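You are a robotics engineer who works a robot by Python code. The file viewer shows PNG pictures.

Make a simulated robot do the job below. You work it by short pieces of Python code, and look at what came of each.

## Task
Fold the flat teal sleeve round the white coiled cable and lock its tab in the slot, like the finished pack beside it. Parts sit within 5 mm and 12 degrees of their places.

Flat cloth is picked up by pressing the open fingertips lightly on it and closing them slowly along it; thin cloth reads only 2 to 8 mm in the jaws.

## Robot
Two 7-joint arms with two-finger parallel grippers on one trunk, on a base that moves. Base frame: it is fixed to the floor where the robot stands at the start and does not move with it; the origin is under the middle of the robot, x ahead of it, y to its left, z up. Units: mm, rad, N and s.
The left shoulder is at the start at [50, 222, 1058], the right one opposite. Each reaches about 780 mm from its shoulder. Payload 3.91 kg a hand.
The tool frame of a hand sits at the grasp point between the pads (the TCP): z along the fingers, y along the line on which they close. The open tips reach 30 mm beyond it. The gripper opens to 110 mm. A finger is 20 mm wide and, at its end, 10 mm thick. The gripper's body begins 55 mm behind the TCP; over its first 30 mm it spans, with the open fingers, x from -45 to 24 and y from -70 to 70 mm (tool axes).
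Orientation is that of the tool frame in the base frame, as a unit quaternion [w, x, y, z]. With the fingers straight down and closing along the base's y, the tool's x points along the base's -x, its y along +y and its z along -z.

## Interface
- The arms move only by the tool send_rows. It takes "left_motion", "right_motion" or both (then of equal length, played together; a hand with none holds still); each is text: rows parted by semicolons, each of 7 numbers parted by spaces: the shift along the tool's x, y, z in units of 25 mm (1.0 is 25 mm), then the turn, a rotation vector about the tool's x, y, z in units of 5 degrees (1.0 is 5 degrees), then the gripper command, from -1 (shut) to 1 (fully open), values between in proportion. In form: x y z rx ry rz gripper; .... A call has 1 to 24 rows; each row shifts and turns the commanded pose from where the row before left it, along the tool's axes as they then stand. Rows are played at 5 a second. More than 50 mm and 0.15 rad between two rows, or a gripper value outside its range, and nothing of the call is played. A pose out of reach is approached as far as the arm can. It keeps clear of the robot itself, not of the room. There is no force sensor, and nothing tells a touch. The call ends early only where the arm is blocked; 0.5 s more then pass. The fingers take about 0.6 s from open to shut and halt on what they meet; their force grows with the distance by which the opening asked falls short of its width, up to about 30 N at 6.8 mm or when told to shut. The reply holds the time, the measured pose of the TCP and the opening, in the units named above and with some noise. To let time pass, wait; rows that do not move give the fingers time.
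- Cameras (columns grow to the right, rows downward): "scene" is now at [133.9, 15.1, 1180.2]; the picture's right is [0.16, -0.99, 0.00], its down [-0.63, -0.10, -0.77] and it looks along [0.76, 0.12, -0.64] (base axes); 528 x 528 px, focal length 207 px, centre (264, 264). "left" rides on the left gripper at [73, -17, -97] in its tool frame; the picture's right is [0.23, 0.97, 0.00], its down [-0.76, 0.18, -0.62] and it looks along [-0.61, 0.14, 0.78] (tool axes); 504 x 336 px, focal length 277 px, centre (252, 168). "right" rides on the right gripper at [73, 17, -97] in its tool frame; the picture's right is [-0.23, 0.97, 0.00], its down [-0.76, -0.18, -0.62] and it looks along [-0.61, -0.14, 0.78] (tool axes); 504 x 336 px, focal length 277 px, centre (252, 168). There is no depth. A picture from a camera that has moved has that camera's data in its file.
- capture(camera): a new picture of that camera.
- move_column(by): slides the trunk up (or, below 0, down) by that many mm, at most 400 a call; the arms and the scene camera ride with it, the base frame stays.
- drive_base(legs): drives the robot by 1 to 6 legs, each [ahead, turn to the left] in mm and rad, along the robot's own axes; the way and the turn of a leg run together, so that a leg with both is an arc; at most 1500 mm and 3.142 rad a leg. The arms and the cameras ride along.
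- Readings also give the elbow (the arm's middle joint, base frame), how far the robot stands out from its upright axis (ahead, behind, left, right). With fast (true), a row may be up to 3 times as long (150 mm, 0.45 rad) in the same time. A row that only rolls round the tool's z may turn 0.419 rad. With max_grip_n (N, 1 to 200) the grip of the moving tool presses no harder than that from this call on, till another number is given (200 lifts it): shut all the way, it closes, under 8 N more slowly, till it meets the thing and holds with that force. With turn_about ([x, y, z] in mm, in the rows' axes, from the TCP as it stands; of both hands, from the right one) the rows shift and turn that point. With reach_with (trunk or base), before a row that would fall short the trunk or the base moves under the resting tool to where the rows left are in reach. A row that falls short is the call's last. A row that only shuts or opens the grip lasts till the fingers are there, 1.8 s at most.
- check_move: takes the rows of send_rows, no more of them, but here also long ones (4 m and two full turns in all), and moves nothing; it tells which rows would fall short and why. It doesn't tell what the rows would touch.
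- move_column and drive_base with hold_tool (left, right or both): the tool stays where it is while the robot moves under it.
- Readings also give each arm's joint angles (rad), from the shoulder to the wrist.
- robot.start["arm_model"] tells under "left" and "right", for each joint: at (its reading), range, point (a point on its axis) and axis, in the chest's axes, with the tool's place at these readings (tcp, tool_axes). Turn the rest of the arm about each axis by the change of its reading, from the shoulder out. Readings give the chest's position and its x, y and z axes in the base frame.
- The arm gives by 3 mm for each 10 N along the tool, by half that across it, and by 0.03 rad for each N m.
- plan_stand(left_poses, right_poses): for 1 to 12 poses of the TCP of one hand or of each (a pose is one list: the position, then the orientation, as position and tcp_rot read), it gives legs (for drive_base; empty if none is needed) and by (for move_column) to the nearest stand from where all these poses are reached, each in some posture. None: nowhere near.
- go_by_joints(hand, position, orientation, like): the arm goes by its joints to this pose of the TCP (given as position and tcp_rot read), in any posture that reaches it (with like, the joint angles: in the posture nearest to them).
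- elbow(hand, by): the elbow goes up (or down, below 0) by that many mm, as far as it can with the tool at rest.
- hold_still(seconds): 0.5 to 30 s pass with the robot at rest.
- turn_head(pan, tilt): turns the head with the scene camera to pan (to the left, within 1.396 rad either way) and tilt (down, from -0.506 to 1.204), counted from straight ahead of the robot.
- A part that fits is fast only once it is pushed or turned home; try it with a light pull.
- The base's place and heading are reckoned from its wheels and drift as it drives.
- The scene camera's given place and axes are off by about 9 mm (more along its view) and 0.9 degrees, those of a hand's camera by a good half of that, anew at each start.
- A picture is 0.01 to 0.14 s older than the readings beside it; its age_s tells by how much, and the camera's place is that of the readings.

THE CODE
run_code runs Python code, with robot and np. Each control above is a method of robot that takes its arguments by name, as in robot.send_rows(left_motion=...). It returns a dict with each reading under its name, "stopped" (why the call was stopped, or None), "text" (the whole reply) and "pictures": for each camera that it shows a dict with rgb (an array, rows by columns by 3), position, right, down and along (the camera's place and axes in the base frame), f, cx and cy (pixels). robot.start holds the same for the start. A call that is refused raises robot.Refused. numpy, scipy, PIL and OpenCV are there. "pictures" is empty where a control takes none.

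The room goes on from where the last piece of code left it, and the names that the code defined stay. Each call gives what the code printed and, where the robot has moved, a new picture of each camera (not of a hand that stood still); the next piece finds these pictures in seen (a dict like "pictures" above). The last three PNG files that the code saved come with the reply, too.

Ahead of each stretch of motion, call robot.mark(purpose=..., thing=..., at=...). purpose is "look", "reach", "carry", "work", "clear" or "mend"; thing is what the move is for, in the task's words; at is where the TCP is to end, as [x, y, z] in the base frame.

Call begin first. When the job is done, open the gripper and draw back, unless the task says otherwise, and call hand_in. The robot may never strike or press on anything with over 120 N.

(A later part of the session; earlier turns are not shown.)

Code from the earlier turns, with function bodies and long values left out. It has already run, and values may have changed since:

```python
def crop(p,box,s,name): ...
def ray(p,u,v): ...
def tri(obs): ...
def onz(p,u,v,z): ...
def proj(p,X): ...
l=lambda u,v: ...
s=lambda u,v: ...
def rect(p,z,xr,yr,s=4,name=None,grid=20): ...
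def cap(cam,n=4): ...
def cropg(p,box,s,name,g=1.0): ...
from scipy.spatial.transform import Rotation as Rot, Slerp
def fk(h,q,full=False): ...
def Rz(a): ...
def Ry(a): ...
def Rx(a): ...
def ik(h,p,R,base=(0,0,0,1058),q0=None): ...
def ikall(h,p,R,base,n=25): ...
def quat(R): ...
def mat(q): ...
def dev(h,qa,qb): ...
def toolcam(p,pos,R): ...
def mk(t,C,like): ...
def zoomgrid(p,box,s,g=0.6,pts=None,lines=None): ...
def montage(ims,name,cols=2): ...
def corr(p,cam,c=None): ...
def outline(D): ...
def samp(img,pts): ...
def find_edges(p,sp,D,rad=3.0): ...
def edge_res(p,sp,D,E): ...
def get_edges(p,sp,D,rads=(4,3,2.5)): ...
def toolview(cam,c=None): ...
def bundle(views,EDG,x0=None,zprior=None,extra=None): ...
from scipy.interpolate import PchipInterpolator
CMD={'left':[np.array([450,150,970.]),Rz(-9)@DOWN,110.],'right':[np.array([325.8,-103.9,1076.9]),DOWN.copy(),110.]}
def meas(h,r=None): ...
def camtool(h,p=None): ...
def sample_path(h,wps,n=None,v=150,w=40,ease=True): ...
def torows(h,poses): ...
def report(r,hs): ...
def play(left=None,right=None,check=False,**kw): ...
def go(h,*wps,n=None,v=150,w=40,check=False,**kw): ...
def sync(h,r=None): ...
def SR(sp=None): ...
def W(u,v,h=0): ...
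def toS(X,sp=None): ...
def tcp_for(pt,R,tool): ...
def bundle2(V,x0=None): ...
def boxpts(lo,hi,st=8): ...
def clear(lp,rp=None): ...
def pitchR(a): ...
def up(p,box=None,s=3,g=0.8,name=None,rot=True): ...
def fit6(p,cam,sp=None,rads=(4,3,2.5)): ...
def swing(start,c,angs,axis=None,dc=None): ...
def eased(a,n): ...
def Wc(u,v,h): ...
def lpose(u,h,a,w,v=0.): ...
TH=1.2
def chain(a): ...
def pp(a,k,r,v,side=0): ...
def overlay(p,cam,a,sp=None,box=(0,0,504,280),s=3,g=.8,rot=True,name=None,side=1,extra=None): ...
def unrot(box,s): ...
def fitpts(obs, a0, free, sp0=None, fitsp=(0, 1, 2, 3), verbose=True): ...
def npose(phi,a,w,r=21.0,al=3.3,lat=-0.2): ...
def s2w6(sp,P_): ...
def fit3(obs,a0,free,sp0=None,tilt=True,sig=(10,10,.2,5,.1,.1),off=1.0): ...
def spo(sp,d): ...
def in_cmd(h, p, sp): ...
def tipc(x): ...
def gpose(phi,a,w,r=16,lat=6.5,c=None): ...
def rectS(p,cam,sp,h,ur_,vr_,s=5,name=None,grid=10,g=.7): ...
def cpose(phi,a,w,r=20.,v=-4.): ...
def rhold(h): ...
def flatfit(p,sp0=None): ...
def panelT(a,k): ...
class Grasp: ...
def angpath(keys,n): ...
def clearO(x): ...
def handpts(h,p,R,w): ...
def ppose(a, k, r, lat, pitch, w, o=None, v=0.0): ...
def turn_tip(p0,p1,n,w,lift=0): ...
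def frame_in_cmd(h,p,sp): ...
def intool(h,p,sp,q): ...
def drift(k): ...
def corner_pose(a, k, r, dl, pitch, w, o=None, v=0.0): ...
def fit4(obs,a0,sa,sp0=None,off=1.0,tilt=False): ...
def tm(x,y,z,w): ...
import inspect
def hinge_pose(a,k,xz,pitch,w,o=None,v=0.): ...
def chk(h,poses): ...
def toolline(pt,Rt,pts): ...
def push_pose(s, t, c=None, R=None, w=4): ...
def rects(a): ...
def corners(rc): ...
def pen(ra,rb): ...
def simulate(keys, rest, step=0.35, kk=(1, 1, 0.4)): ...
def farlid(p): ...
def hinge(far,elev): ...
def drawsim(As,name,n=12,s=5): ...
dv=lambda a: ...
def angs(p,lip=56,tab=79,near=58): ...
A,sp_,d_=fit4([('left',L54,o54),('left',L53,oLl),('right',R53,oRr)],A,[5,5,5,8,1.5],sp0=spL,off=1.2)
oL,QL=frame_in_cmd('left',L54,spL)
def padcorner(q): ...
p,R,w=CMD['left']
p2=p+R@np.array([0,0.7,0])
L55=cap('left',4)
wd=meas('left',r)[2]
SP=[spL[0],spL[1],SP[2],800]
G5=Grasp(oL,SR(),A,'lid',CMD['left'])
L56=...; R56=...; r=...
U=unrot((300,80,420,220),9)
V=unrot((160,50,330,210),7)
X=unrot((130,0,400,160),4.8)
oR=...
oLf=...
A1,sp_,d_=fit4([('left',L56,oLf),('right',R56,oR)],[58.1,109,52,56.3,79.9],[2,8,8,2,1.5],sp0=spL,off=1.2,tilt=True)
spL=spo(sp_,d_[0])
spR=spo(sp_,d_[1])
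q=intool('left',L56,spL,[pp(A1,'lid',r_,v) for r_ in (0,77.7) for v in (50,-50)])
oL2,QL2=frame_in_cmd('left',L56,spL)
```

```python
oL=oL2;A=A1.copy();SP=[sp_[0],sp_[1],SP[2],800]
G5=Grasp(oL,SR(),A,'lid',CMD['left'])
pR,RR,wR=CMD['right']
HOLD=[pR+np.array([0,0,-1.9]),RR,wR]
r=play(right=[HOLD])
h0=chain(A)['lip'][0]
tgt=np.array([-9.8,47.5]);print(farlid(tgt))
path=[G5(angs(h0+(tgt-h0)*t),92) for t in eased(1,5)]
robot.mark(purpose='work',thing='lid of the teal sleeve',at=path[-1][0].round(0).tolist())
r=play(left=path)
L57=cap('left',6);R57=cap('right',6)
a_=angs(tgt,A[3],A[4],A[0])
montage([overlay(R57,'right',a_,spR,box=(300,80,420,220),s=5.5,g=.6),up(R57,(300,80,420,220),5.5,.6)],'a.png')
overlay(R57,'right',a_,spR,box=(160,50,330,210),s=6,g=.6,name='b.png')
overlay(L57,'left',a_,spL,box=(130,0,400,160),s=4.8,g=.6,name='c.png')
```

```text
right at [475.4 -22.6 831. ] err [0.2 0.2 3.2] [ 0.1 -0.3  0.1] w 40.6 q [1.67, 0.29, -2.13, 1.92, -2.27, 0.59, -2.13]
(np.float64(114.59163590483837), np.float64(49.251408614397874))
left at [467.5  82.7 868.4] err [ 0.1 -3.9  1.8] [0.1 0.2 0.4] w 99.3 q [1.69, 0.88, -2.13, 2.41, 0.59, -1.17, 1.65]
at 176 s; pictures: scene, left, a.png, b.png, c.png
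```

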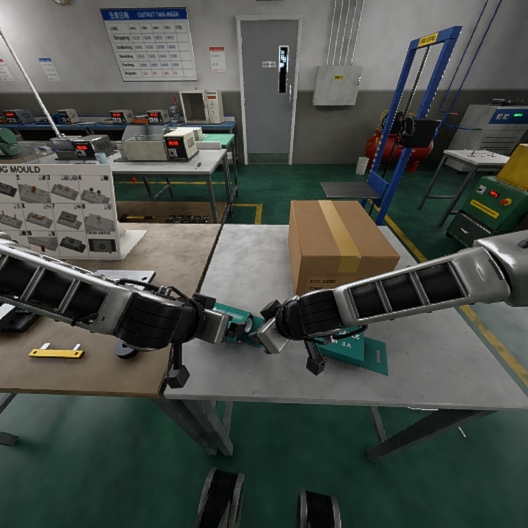

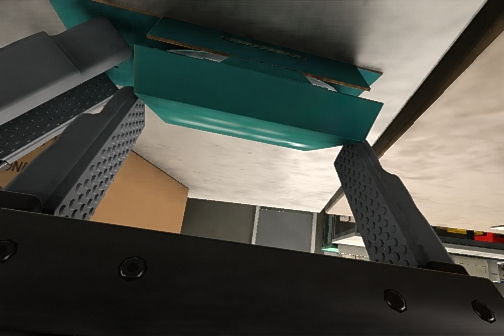

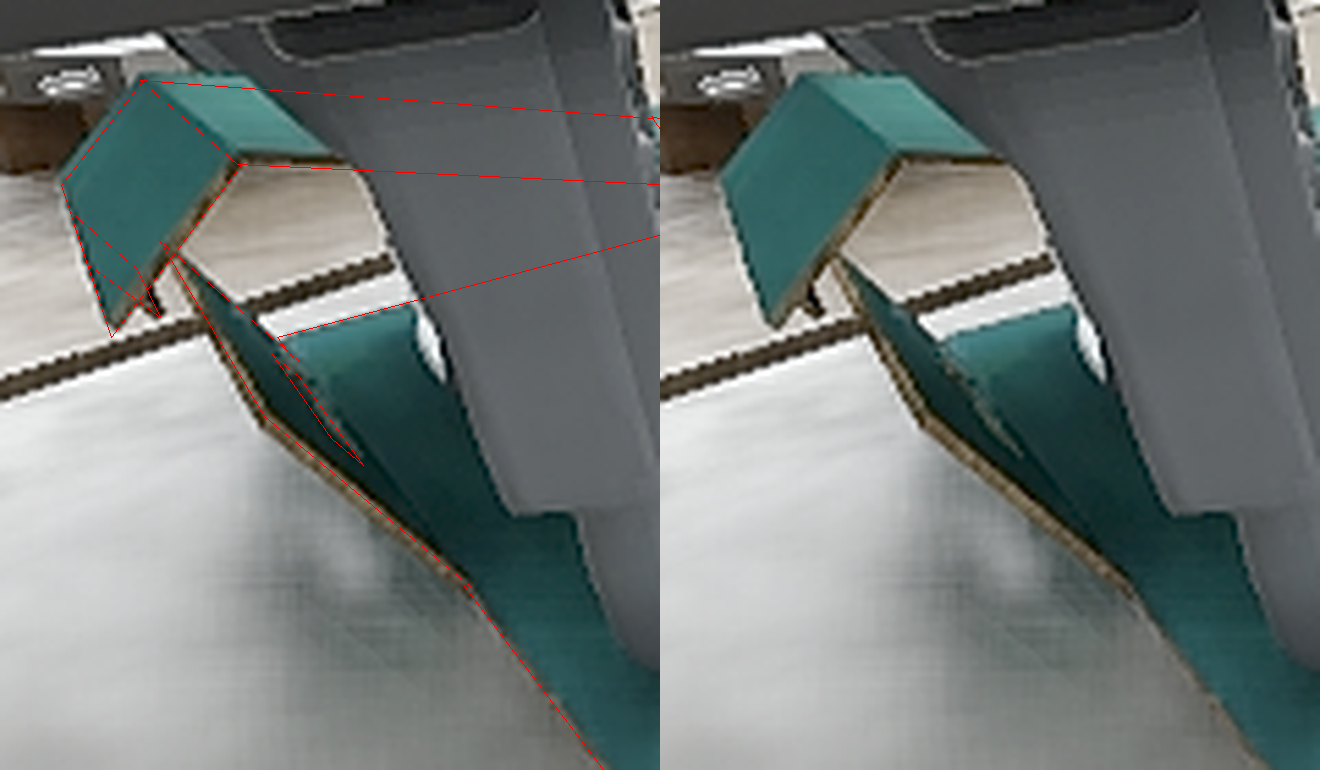

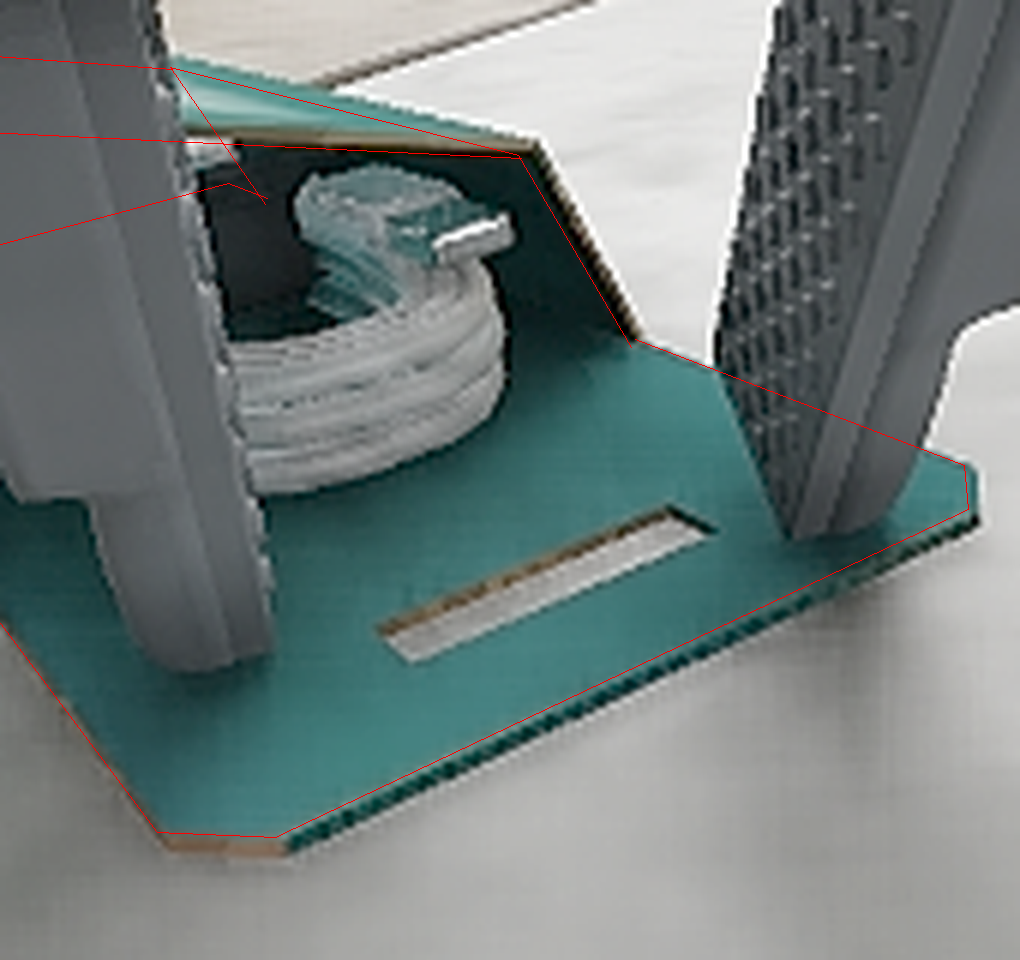

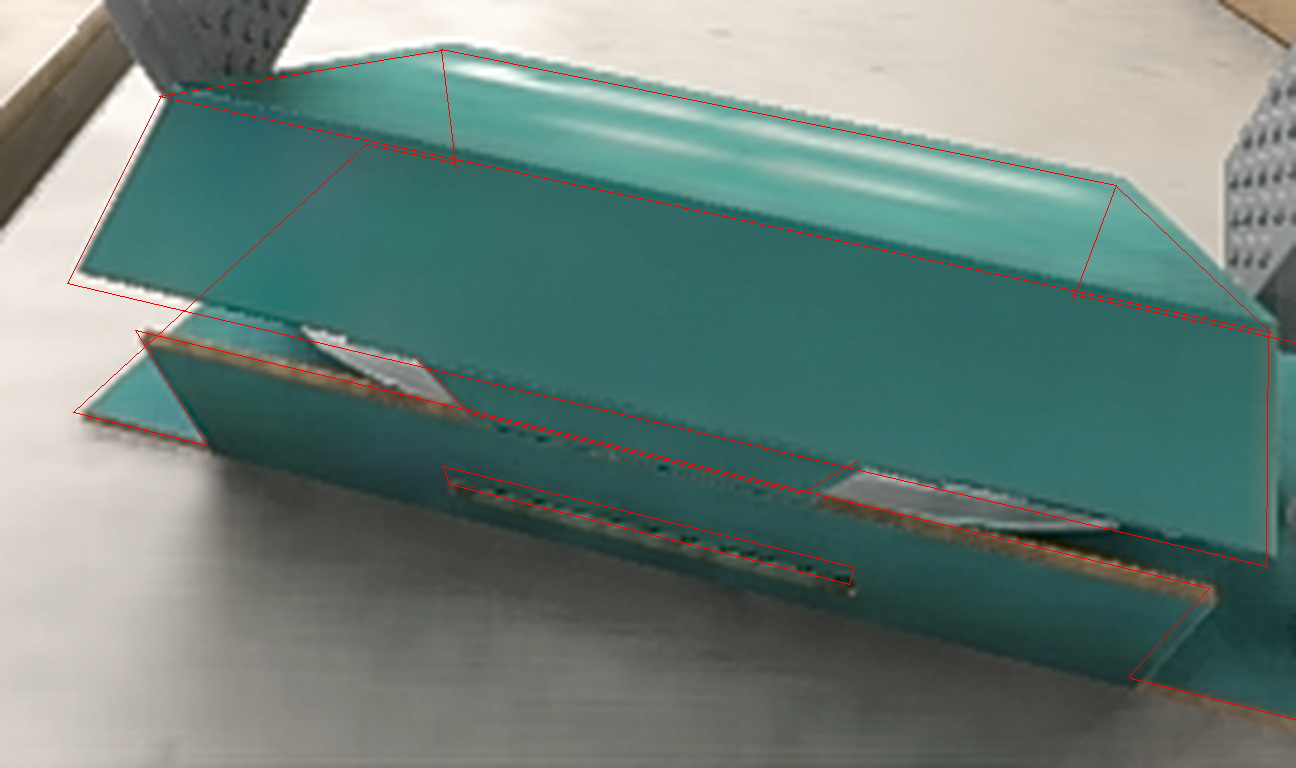

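```python
def simf(keys,rest,mu,step=0.01,kk=np.array([1,1,.4])):
    keys=np.array(keys,float);dd=np.r_[0,np.cumsum(np.linalg.norm(np.diff(keys,axis=0),axis=1))]
    s_=np.arange(0,dd[-1]+step,step);P=np.c_[np.interp(s_,dd,keys[:,0]),np.interp(s_,dd,keys[:,1])]
    x=np.radians(np.array(rest,float));r0=x.copy();out=[];st={};K=3.0
    perp=lambda v:np.array([-v[1],v[0]])
    for p in P:
        f_,l_=farlid(p)
        a=[np.degrees(x[0]),f_,l_,np.degrees(x[1]),np.degrees(x[2])];R_=rects(a)
        def J(k,q):
            j=np.zeros((2,3))
            if k[0]=='w': j[:,0]=-perp(q-R_[k][0])
            if k in('lip','tab'): j[:,1]=perp(q-R_['lip'][0])
            if k=='tab': j[:,2]=perp(q-R_['tab'][0])
            return j
        Fq=-kk*(x-r0);H=np.diag(kk*3.0);new={}
        for i in ('wl','wu'):
            for j in ('lid','lip','tab'):
                for A_,B_ in ((i,j),(j,i)):
                    o,d,a0,a1=R_[B_];n=perp(d)
                    for ci,q in enumerate(corners(R_[A_])):
                        e=(q-o)@d;g=(q-o)@n
                        if a0<e<a1 and abs(g)<TH/2:
                            key=(A_,B_,ci);opts=[(TH/2-g,0),(TH/2+g,1),(e-a0,2),(a1-e,3)]
                            fi=st[key][0] if key in st else min(opts)[1];dep=opts[fi][0];N=[n,-n,-d,d][fi];T=d if fi<2 else n;tc=e if fi<2 else g
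                            an=st[key][1] if key in st else tc;ft=np.clip(-K*(tc-an),-mu*K*dep,mu*K*dep);new[key]=(fi,tc+ft/K)
                            Jr=J(A_,q)-J(B_,q);Fq=Fq+Jr.T@(N*K*dep+T*ft);H=H+K*Jr.T@Jr
        st=new;x=x+np.clip(np.linalg.solve(H,Fq),-.002,.002);out.append(a)
    return np.array(out)
def arc(th,off): return np.array([-26.9*np.cos(np.radians(th)),.6+26.9*np.sin(np.radians(th))])+off
keysB=[(-9.8,47.5),(-11.5,40),(-13,31),(-13,26.2),arc(70,(.5,2)),arc(80,(.5,2)),arc(90,(.5,2.2)),arc(100,(1,3.6)),arc(108,(1.5,3.8)),arc(116,(1,2.2))]
keysA=[(-9.8,47.5),(-10.5,40),(-10.5,30.5),(-2,31),(8,29),(12,26.5)]
print(np.round(keysB,1).tolist(),[np.round(farlid(k)).tolist() for k in keysB])
import time;t0=time.time()
for nm,ks in (('A',keysA),('B',keysB)):
  for mu in (.3,.6,1.0):
    As=simf(ks,[58.8,57.5,80.5],mu,step=.012)
    print(nm,mu,As[-1].round(),'min lip',As[:,3].min().round(),time.time()-t0)
    if nm=='B' and mu==.6: drawsim(As[len(As)//4:],'a.png',16)
```

```text
[[-9.8, 47.5], [-11.5, 40.0], [-13.0, 31.0], [-13.0, 26.2], [-8.7, 27.9], [-4.2, 29.1], [0.5, 29.7], [5.7, 30.7], [9.8, 30.0], [12.8, 27.0]] [[115.0, 49.0], [114.0, 55.0], [115.0, 61.0], [115.0, 65.0], [105.0, 74.0], [96.0, 83.0], [86.0, 93.0], [76.0, 102.0], [67.0, 110.0], [60.0, 119.0]]
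A 0.3 [ 78.  61. 117.  -2.  76.] min lip -2.0 5.027995824813843
A 0.6 [ 99.  61. 117.  -8.  80.] min lip -8.0 9.964069843292236
A 1.0 [ 99.  61. 117.  -8.  80.] min lip -8.0 14.721706628799438
B 0.3 [110.  60. 119.   9.  80.] min lip 9.0 20.48986840248108
B 0.6 [110.  60. 119.  10.  80.] min lip 10.0 26.202916860580444
B 1.0 [110.  60. 119.  12.  80.] min lip 12.0 32.574002742767334
at 176 s; pictures: a.png
```

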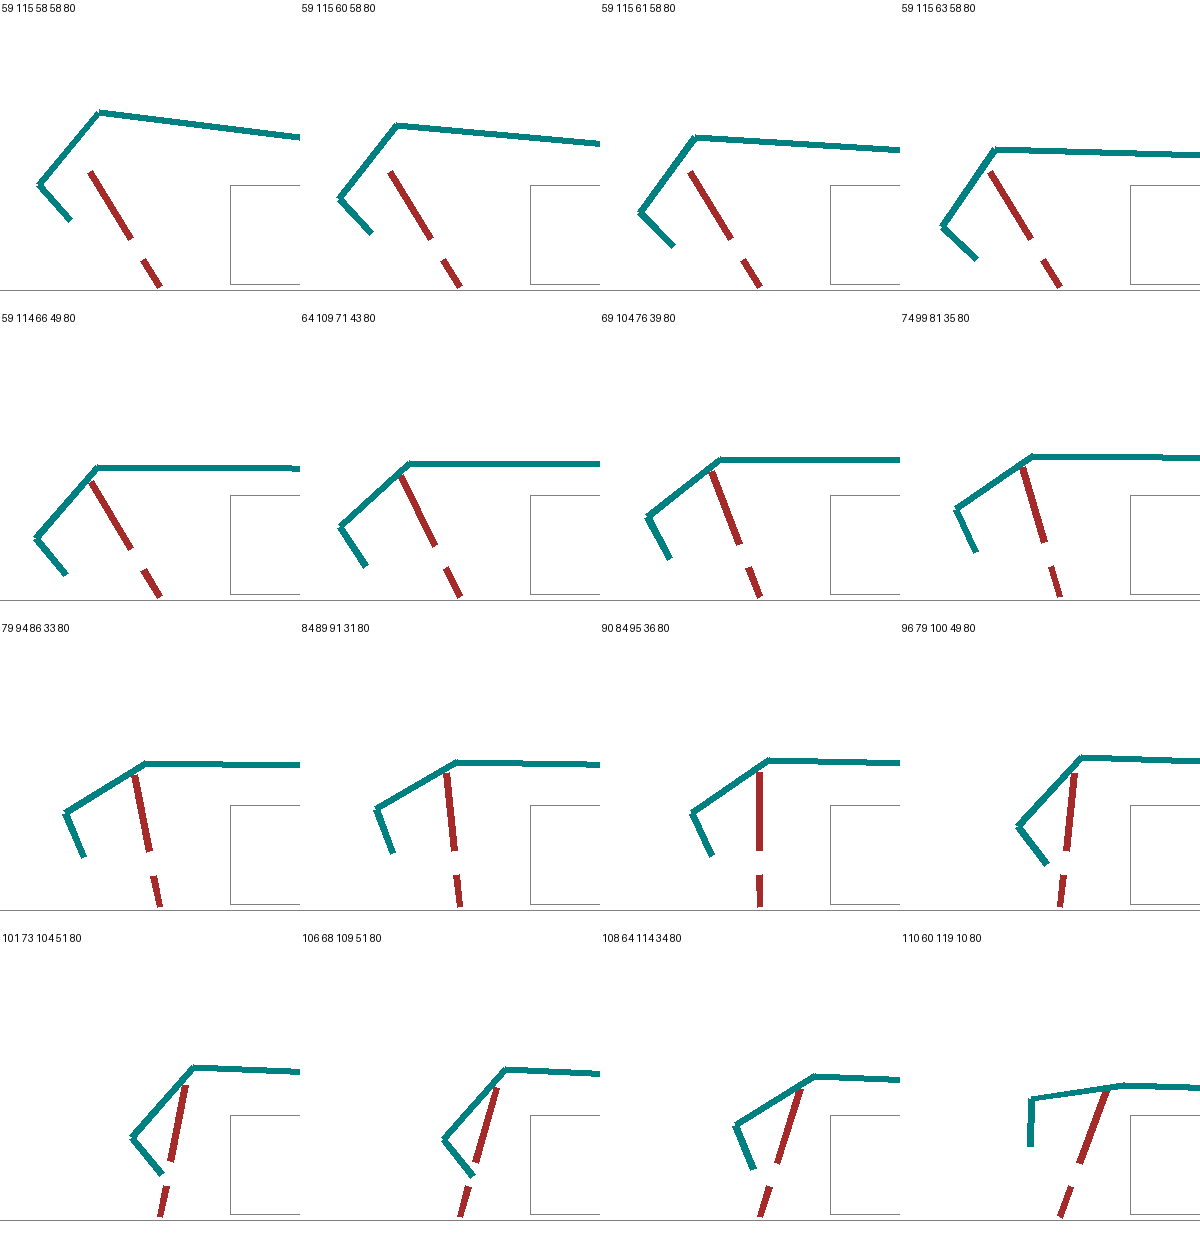

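```python
src=inspect.getsource(simf).replace("H=H+K*Jr.T@Jr","H=H+K*(np.outer(Jr.T@N,Jr.T@N)+(np.outer(Jr.T@T,Jr.T@T) if abs(ft)<mu*K*dep*.999 else 0.01*np.outer(Jr.T@T,Jr.T@T)))")
exec(src.replace('def simf','def simg'))
def tipin(a):
    c=chain(a)['near'];t=pp(a,'tab',9.5,0)[[0,2]]-c[0];return round(t@c[1],1),round(t@c[2],1)
base_=[(-9.8,47.5),(-11.5,40),(-13,31)]
def radial(th,r,lead):
    t=np.radians(th);return np.array([-np.cos(t),np.sin(t)])*(26.9+r)+np.array([np.sin(t),np.cos(t)])*lead+[0,.6]
opts={'B':keysB,
 'C':base_+[(-13,27.5),arc(70,(.8,3.3)),arc(80,(.8,3.3)),arc(90,(.8,3.3)),arc(100,(.8,3.3)),arc(110,(.8,3.3)),arc(118,(.8,3.3)),arc(119,(.2,1.6))],
 'D':base_+[(-14,25.7),arc(70,(0,2)),arc(80,(0,2)),arc(90,(0,2.2)),arc(100,(.5,3.2)),arc(110,(.5,3.2)),arc(118,(.5,3.0)),arc(119,(.2,1.6))]}
for nm,ks in opts.items():
  for mu in (.2,.5,1.0):
    As=simg(ks,[58.8,57.5,80.5],mu,step=.015)
    print(nm,mu,As[-1].round(),'min lip',As[:,3].min().round(),tipin(As[-1]),tipin(As[-110]))
    if nm=='C' and mu==.5: drawsim(As[len(As)//4:],'a.png',16)
```

```text
B 0.2 [ 92.  60. 119.  -3.  80.] min lip -3.0 (np.float64(18.6), np.float64(-8.8)) (np.float64(17.8), np.float64(-9.2))
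B 0.5 [110.  60. 119.  17.  80.] min lip 17.0 (np.float64(9.8), np.float64(-8.0)) (np.float64(8.7), np.float64(-5.0))
B 1.0 [110.  60. 119.  19.  80.] min lip 19.0 (np.float64(9.4), np.float64(-7.5)) (np.float64(8.5), np.float64(-4.3))
C 0.2 [ 81.  58. 120.  -6.  80.] min lip -6.0 (np.float64(19.3), np.float64(-5.0)) (np.float64(18.9), np.float64(-4.8))
C 0.5 [104.  58. 120. -10.  80.] min lip -10.0 (np.float64(17.5), np.float64(-12.9)) (np.float64(15.3), np.float64(-10.9))
C 1.0 [109.  58. 120.  -1.  80.] min lip -1.0 (np.float64(13.1), np.float64(-12.3)) (np.float64(11.7), np.float64(-9.5))
D 0.2 [ 99.  58. 120. -11.  80.] min lip -11.0 (np.float64(18.6), np.float64(-11.7)) (np.float64(16.9), np.float64(-10.2))
D 0.5 [120.  58. 120.  55.  80.] min lip 37.0 (np.float64(7.2), np.float64(6.1)) (np.float64(7.8), np.float64(3.4))
D 1.0 [113.  58. 120.  15.  80.] min lip 15.0 (np.float64(8.6), np.float64(-8.2)) (np.float64(8.3), np.float64(-5.0))
at 176 s; pictures: a.png
```

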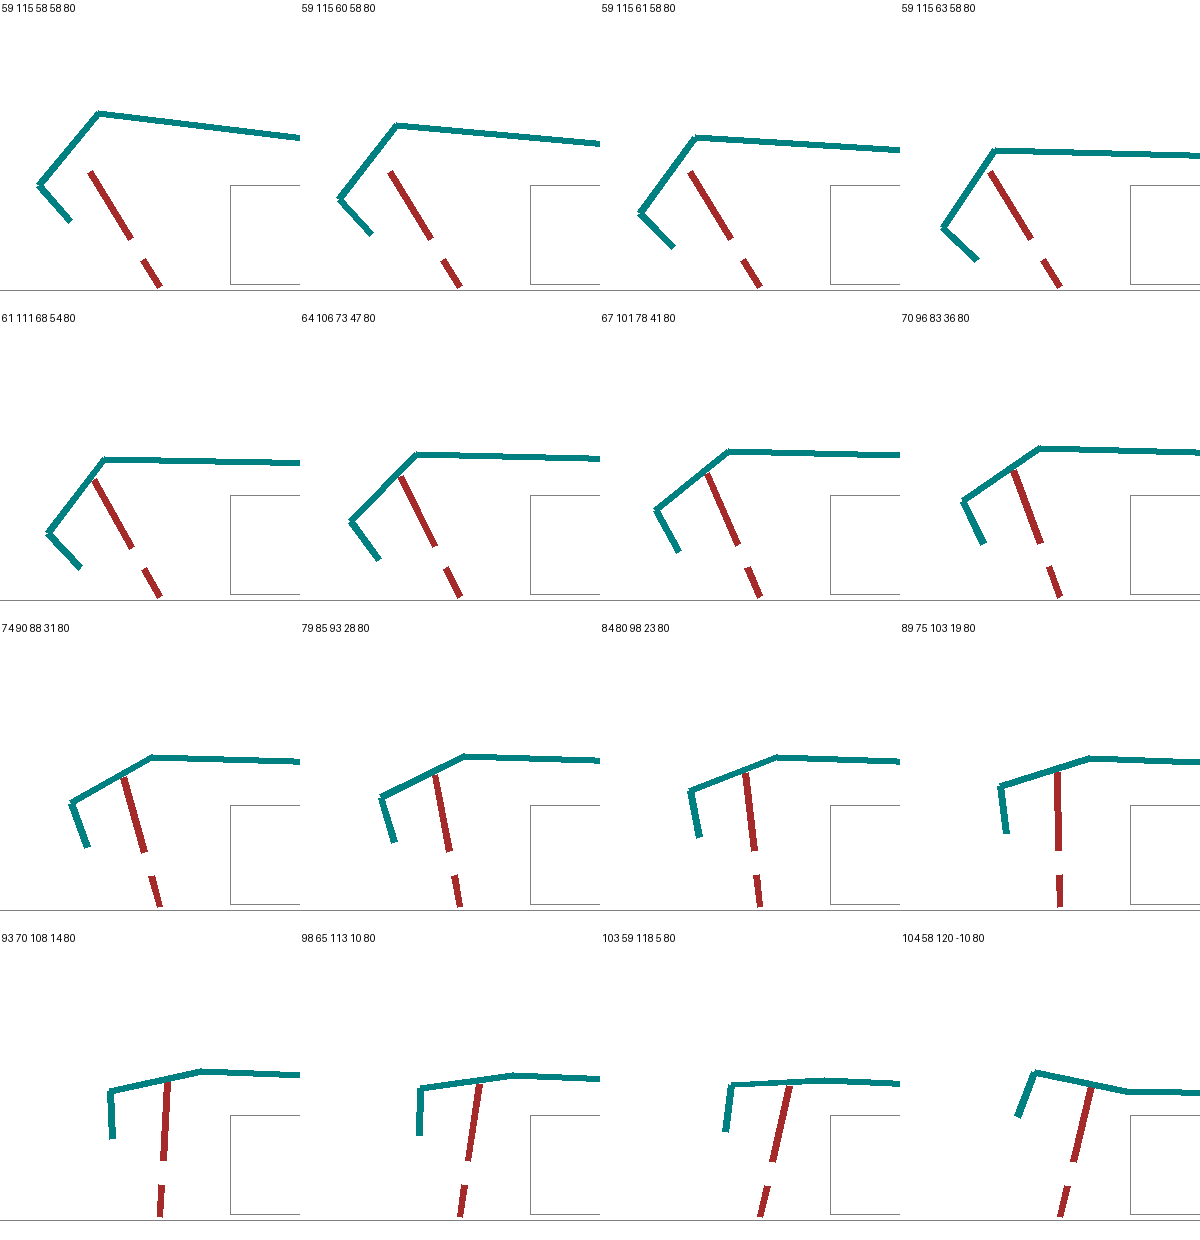

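```python
def state(th,p):
    t=np.radians(th);d=np.array([-np.cos(t),np.sin(t)]);n=np.array([np.sin(t),np.cos(t)]);w=np.array([0,.6])+26.9*d-.6*n
    v=w-p;L=np.linalg.norm(v)
    if L<=.61: return None
    psi=(np.arctan2(v[1],v[0])%(2*np.pi))-np.arcsin(.6/L);r=np.sqrt(L*L-.36)
    f_,l_=farlid(p);return np.degrees(psi)-f_-l_,r,psi,w-[0,.6],f_,l_
def forces(th,p,rest,kl=1):
    al,r,psi,w,f_,l_=state(th,p);d=np.array([np.cos(psi),np.sin(psi)]);n=np.array([-d[1],d[0]]);tw=np.array([w[1],-w[0]])
    # force on wall = N n + T d
    M=np.array([[n@tw,d@tw],[r,-.6]]);return np.linalg.solve(M,[th-rest[0],kl*(rest[1]-al)])
def sim1(keys,rest,mu,step=.05,kl=1):
    keys=np.array(keys,float);dd=np.r_[0,np.cumsum(np.linalg.norm(np.diff(keys,axis=0),axis=1))]
    s_=np.arange(0,dd[-1]+step,step);P=np.c_[np.interp(s_,dd,keys[:,0]),np.interp(s_,dd,keys[:,1])]
    th=rest[0];r=None;out=[]
    for p in P:
        st=state(th,p)
        if r is None and st[0]>=rest[1]: out.append([th,st[4],st[5],rest[1],rest[2],st[1]]);continue
        if r is None: r=st[1]
        for it in range(4):
            r1=state(th,p)[1];g=(state(th+.01,p)[1]-r1)/.01;th-=np.clip((r1-r)/g,-.5,.5) if abs(g)>.02 else 0
        for it in range(3000):
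            N,T=forces(th,p,rest,kl)
            if N>0 and abs(T)<=mu*N: break
            al,rr,psi,w,_,_=state(th,p);d=np.array([np.cos(psi),np.sin(psi)]);tw=np.array([w[1],-w[0]])
            th-=.01*np.sign(T)*np.sign(d@tw)
        st=state(th,p);r=st[1];out.append([th,st[4],st[5],st[0],rest[2],r])
    return np.array(out)
opts['A']=keysA
opts['E']=base_+[(-13,27.5),arc(70,(1.5,3.6)),arc(80,(1.5,3.6)),arc(90,(1.5,3.6)),arc(100,(1.5,3.6)),arc(110,(1.5,3.6)),arc(118,(1.5,3.3))]
for nm,ks in opts.items():
  for mu in (.05,.3,.6,1.0):
    As=sim1(ks,[58.8,57.5,80.5],mu)
    print(nm,mu,As[-1].round(1),'min lip',As[:,3].min().round(),tipin(As[-1][:5]),tipin(As[-35][:5]))
```

```text
B 0.05 [117.1  59.6 118.6  51.4  80.5   2.3] min lip 49.0 (np.float64(7.4), np.float64(3.8)) (np.float64(7.8), np.float64(2.5))
B 0.3 [118.3  59.6 118.6  64.6  80.5   2.4] min lip 47.0 (np.float64(9.2), np.float64(8.5)) (np.float64(7.7), np.float64(2.4))
B 0.6 [118.3  59.6 118.6  64.6  80.5   2.4] min lip 30.0 (np.float64(9.2), np.float64(8.5)) (np.float64(7.7), np.float64(2.2))
B 1.0 [110.   59.6 118.6   5.9  80.5   4.2] min lip 6.0 (np.float64(12.3), np.float64(-11.7)) (np.float64(10.5), np.float64(-8.7))
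C 0.05 [119.1  58.5 120.5  39.5  80.5   1.4] min lip 40.0 (np.float64(6.1), np.float64(0.3)) (np.float64(8.0), np.float64(3.7))
C 0.3 [119.1  58.5 120.5  39.5  80.5   1.4] min lip 36.0 (np.float64(6.1), np.float64(0.3)) (np.float64(8.0), np.float64(3.7))
C 0.6 [109.   58.5 120.5 -11.4  80.5   5.1] min lip -11.0 (np.float64(16.5), np.float64(-14.7)) (np.float64(12.2), np.float64(-10.2))
C 1.0 [109.   58.5 120.5 -11.4  80.5   5.1] min lip -11.0 (np.float64(16.5), np.float64(-14.7)) (np.float64(12.2), np.float64(-10.2))
D 0.05 [119.1  58.5 120.5  39.8  80.5   1.4] min lip 40.0 (np.float64(6.1), np.float64(0.4)) (np.float64(7.9), np.float64(3.7))
D 0.3 [119.1  58.5 120.5  39.8  80.5   1.4] min lip 40.0 (np.float64(6.1), np.float64(0.4)) (np.float64(7.9), np.float64(3.6))
D 0.6 [119.1  58.5 120.5  39.7  80.5   1.4] min lip 39.0 (np.float64(6.1), np.float64(0.4)) (np.float64(7.8), np.float64(3.6))
D 1.0 [112.6  58.5 120.5  -7.8  80.5   3.4] min lip -8.0 (np.float64(14.4), np.float64(-14.9)) (np.float64(8.6), np.float64(-5.8))
A 0.05 [116.1  61.5 117.5  44.9  80.5   1.5] min lip 45.0 (np.float64(6.3), np.float64(1.2)) (np.float64(6.7), np.float64(2.3))
A 0.3 [ 99.   61.5 117.5  -8.2  80.5   8.4] min lip -8.0 (np.float64(18.2), np.float64(-12.5)) (np.float64(17.8), np.float64(-12.2))
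A 0.6 [ 99.   61.5 117.5  -8.2  80.5   8.4] min lip -8.0 (np.float64(18.2), np.float64(-12.5)) (np.float64(17.8), np.float64(-12.2))
A 1.0 [ 99.   61.5 117.5  -8.2  80.5   8.4] min lip -8.0 (np.float64(18.2), np.float64(-12.5)) (np.float64(17.8), np.float64(-12.2))
E 0.05 [118.   56.5 120.6  49.2  80.5   3.6] min lip 49.0 (np.float64(8.5), np.float64(3.3)) (np.float64(8.4), np.float64(2.3))
E 0.3 [117.9  56.5 120.6  48.8  80.5   3.6] min lip 42.0 (np.float64(8.4), np.float64(3.2)) (np.float64(8.3), np.float64(2.1))
E 0.6 [111.7  56.5 120.6  17.2  80.5   5.1] min lip 17.0 (np.float64(10.9), np.float64(-7.8)) (np.float64(10.7), np.float64(-7.5))
E 1.0 [111.7  56.5 120.6  17.2  80.5   5.1] min lip 17.0 (np.float64(10.9), np.float64(-7.8)) (np.float64(10.7), np.float64(-7.5))
at 176 s; pictures: none, as the robot has not moved
```

```python
def hpath(keys,n):
    keys=np.array(keys,float);dd=np.r_[0,np.cumsum(np.linalg.norm(np.diff(keys,axis=0),axis=1))]
    return PchipInterpolator(dd,keys)(eased(dd[-1],n))
HP=[tgt]
hp=hpath([tgt,(-11.7,40),(-13.2,32),(-13.7,27.2)],9)
print([np.round(farlid(p),1).tolist() for p in hp])
path=[G5(angs(p),92) for p in hp]
robot.mark(purpose='work',thing='lid of the teal sleeve',at=path[-1][0].round(0).tolist())
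r=play(left=path);HP.append(hp[-1])
def look(a_,tag=None):
    global Lx,Rx_
    Lx=cap('left',6);Rx_=cap('right',6)
    montage([overlay(Rx_,'right',a_,spR,box=(295,80,400,190),s=6.3,g=.55),up(Rx_,(295,80,400,190),6.3,.55)],'a.png')
    overlay(Rx_,'right',a_,spR,box=(160,50,330,210),s=5,g=.6,name='b.png')
    up(Lx,(130,0,400,160),4.8,.55,'c.png')
look(angs(hp[-1],A[3],A[4],A[0]))
```

```text
[[114.6, 50.3], [114.6, 51.7], [114.8, 53.4], [115.0, 55.3], [115.4, 57.0], [115.8, 58.7], [116.1, 60.2], [116.4, 61.4], [116.5, 62.2]]
left at [458.8  85.8 848.8] err [ 0.  -3.7  2.1] [-0.1 -0.1  0.2] w 99.3 q [1.43, 0.92, -2.17, 2.45, -0.0, -1.29, 1.81]
at 178 s; pictures: scene, left, a.png, b.png, c.png
```

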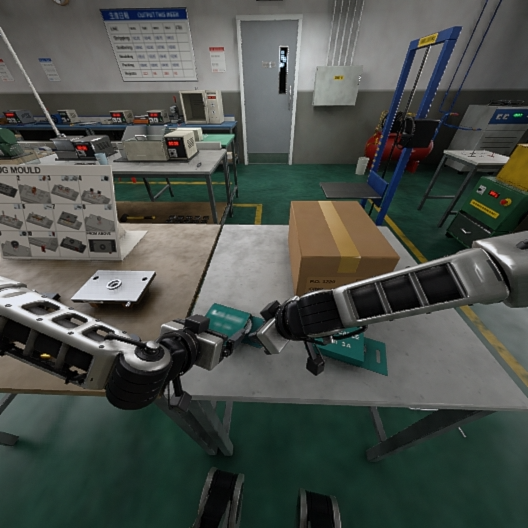

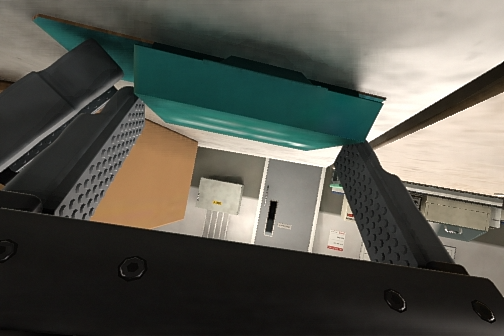

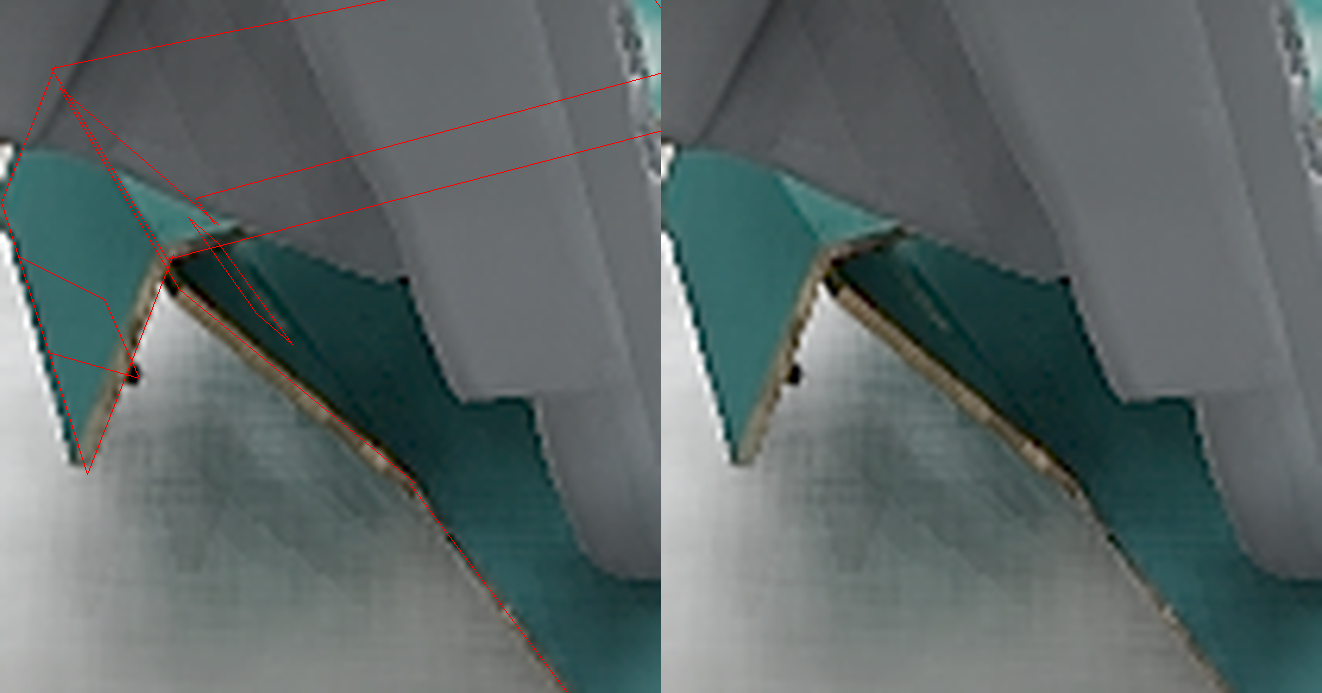

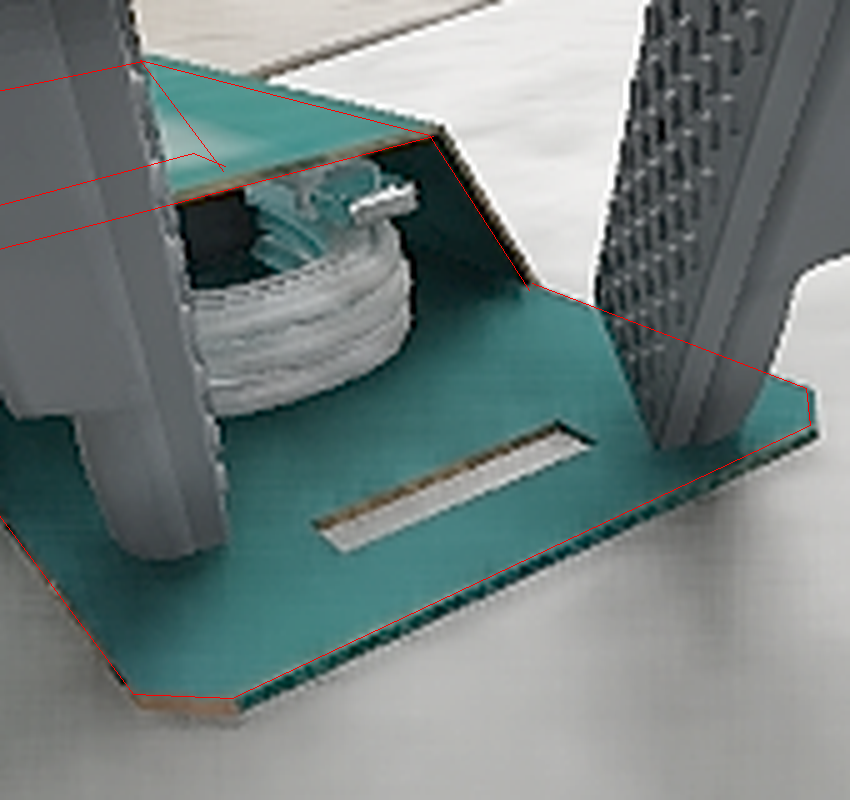

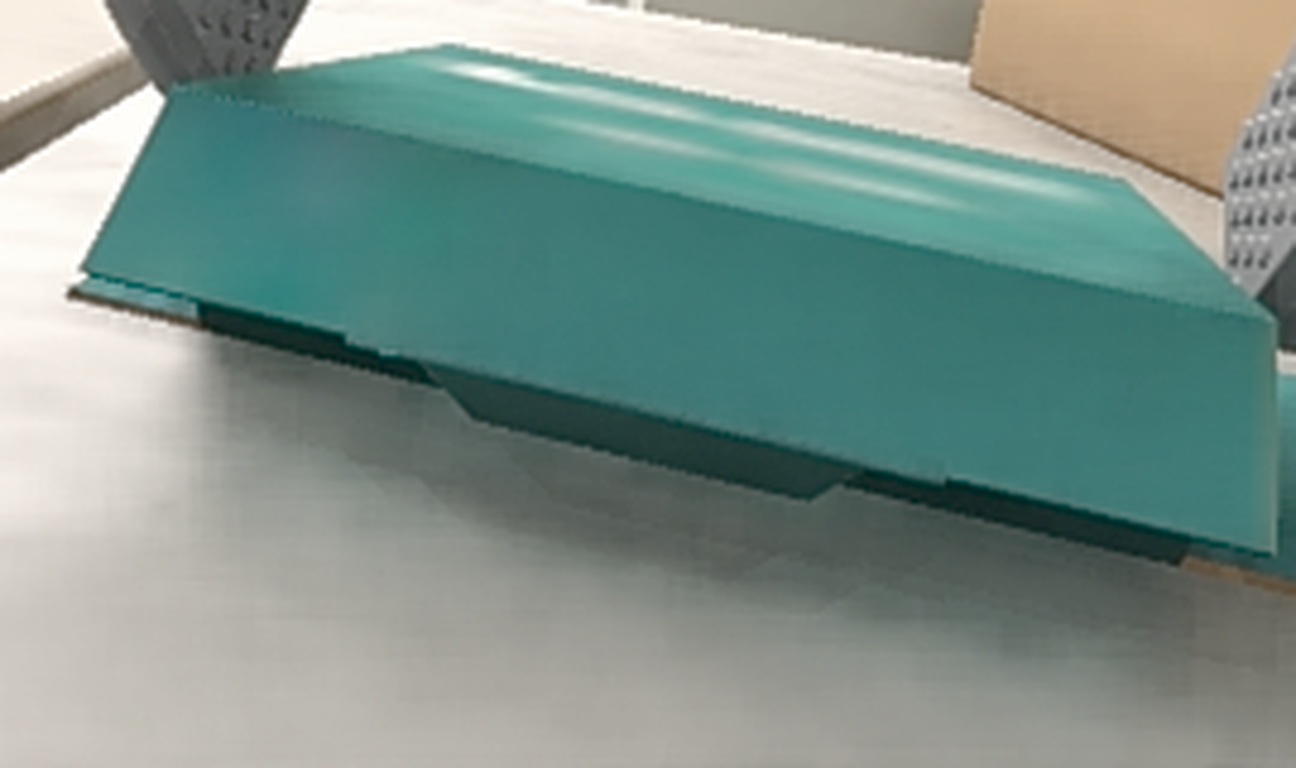

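```python
hp=hpath([HP[-1],(-13.6,26.4),arc(68,(0.3,2.3)),arc(80,(.3,2.4)),arc(92,(.4,2.6))],10)
print(hp.round(1).tolist())
path=[G5(angs(p),92) for p in hp]
robot.mark(purpose='work',thing='lid of the teal sleeve',at=path[-1][0].round(0).tolist())
r=play(left=path);HP.append(hp[-1])
def model(p,near,tab=80.5):
    st=state(near,np.array(p));return np.array([near,st[4],st[5],st[0],tab])
look(angs(hp[-1],50,A[4],90))
```

```text
[[-13.6, 26.4], [-12.6, 26.7], [-10.7, 27.5], [-8.7, 28.2], [-6.7, 28.9], [-4.6, 29.4], [-2.7, 29.7], [-1.0, 30.0], [0.4, 30.1], [1.3, 30.1]]
left at [471.6  81.8 851.3] err [-1.5 -3.   1.7] [-0.  -0.   0.4] w 99.3 q [1.44, 0.91, -2.14, 2.42, 0.05, -1.26, 1.79]
at 180 s; pictures: scene, left, a.png, b.png, c.png
```

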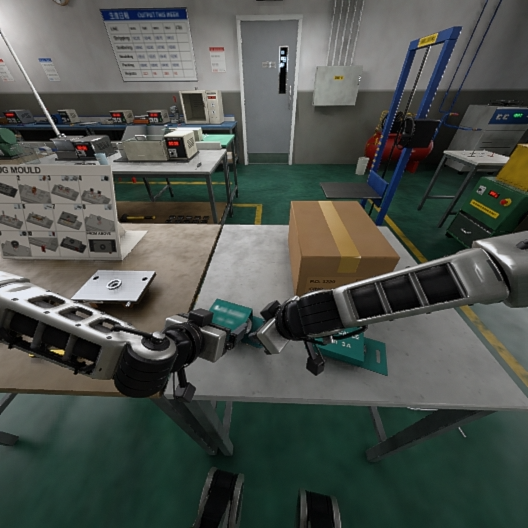

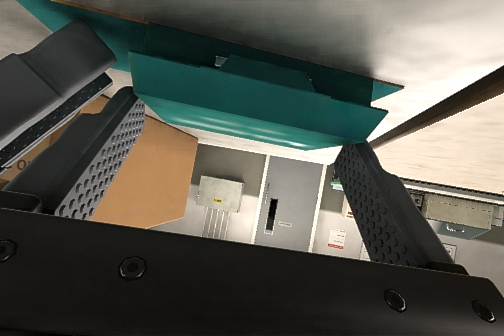

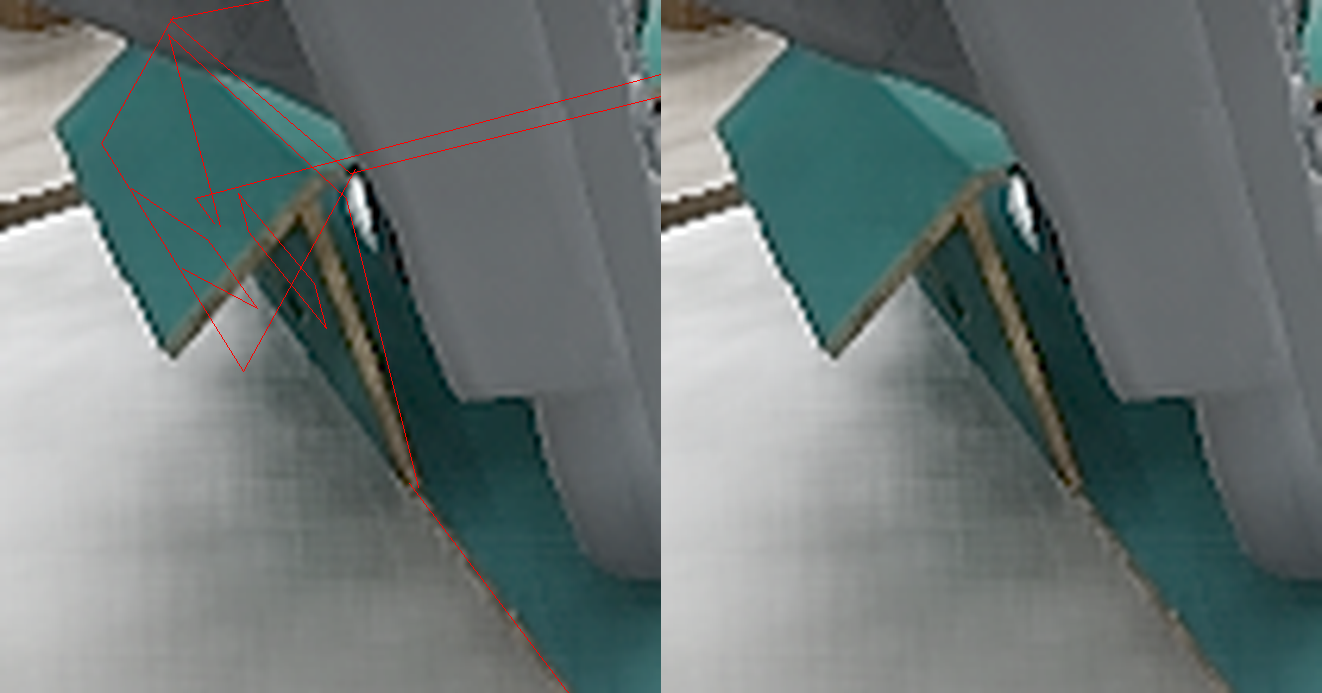

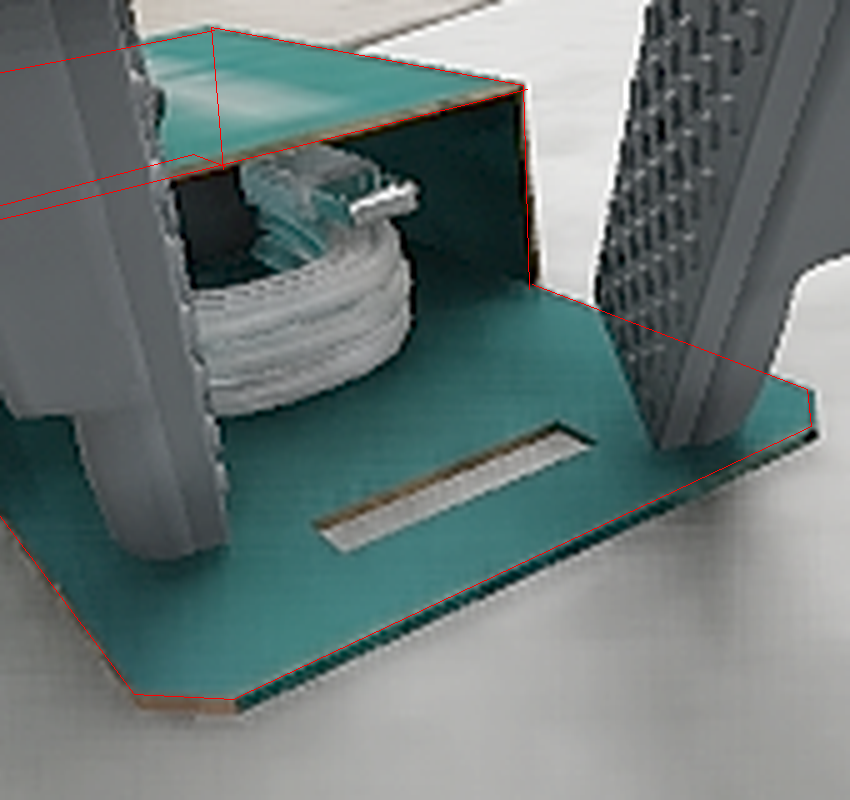

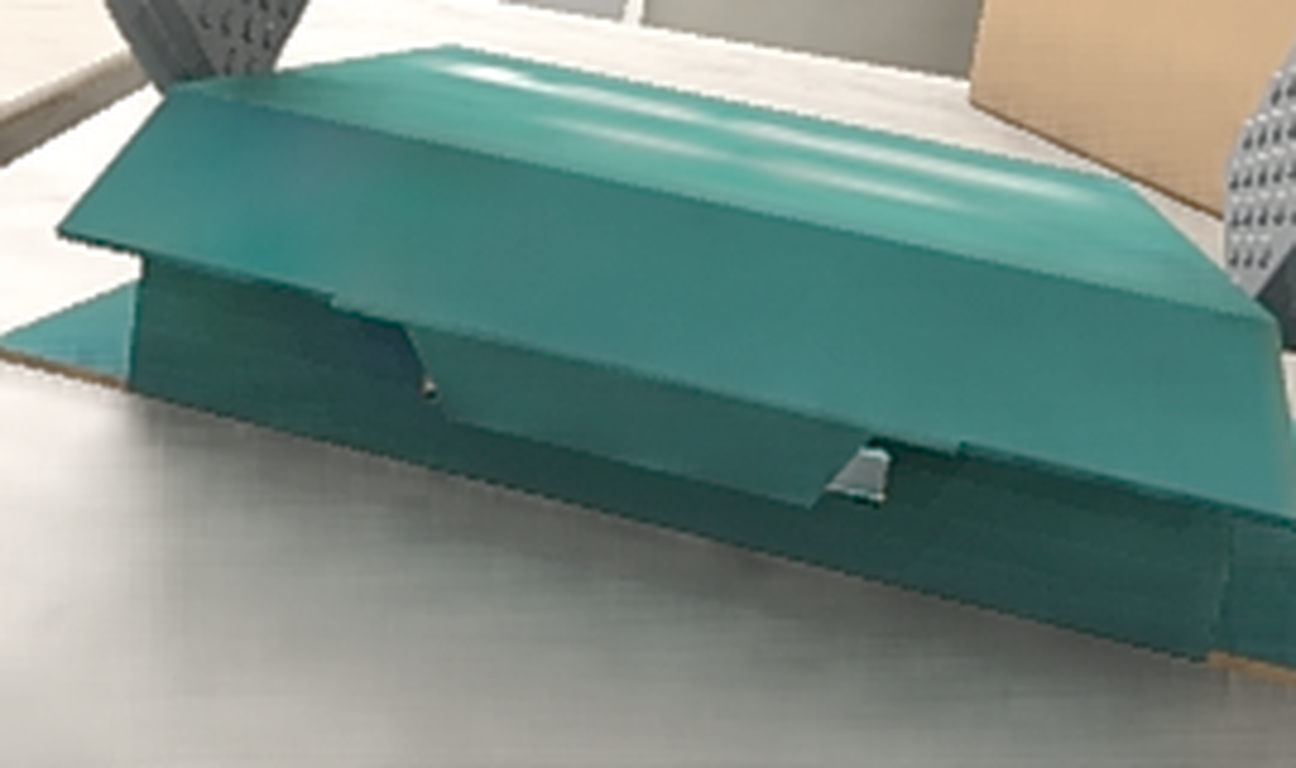

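```python
L58,R58=Lx,Rx_
up(R58,(320,90,380,175),14,.55,'a.png')
U=unrot((295,80,400,190),6.3);V=unrot((160,50,330,210),5);X=unrot((130,0,400,160),4.8)
oR=[('lip',18.7,50,-1,U(54,123)),('lip',18.7,-50,0,U(168,355)),('lip',0,-50,0,U(322,182)),('near',26.9,-50,0,U(309,208)),('near',0,-50,0,U(411,488)),
    ('base',0,-98.5,1,V(138,698)),('base',6,-104.5,1,V(236,702)),('base',70.4,-104.5,1,V(817,428)),('base',76.4,-98.5,1,V(813,391)),('far',0,-50,0,V(534,282)),('lid',0,-50,0,V(521,88))]
oLf=[('lip',0,50,-1,X(170,87)),('lip',18.7,50,-1,X(58,231)),('lid',0,50,-1,X(440,42)),('lid',0,-50,-1,X(1127,180)),('lip',0,-50,-1,X(1274,318)),('tab',9.5,-14.8,-1,X(810,507)),('near',6.4,-21,-1,X(884,502)),('near',6.4,21,-1,X(424,398)),('near',0,50,-1,X(128,386))]
A1,sp_,d_=fit4([('left',L58,oLf),('right',R58,oR)],[84,90,88,40,80.5],[8,8,8,8,1],sp0=spL,off=1.2,tilt=True)
print('tip',pp(A1,'tab',9.5,0).round(1),'wall',pp(A1,'near',26.9,0,-1).round(1),'hinge',pp(A1,'lip',0,0).round(1),tipin(A1))
```

```text
angles [84.4 88.9 90.2 37.1 80.7] +- [0.7 0.5 0.6 1.  0.9] sp [472.406, 81.202, -0.3, 800.358, -0.0, 0.0] off [[-0.3, -0.3, 0.7], [0.3, 0.3, -0.7]] cost 25.4
tip [-11.5   0.   10. ] wall [-3.2  0.  27.3] hinge [-0.8  0.  29.5] (np.float64(10.5), np.float64(-10.6))
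at 180 s; pictures: a.png
```

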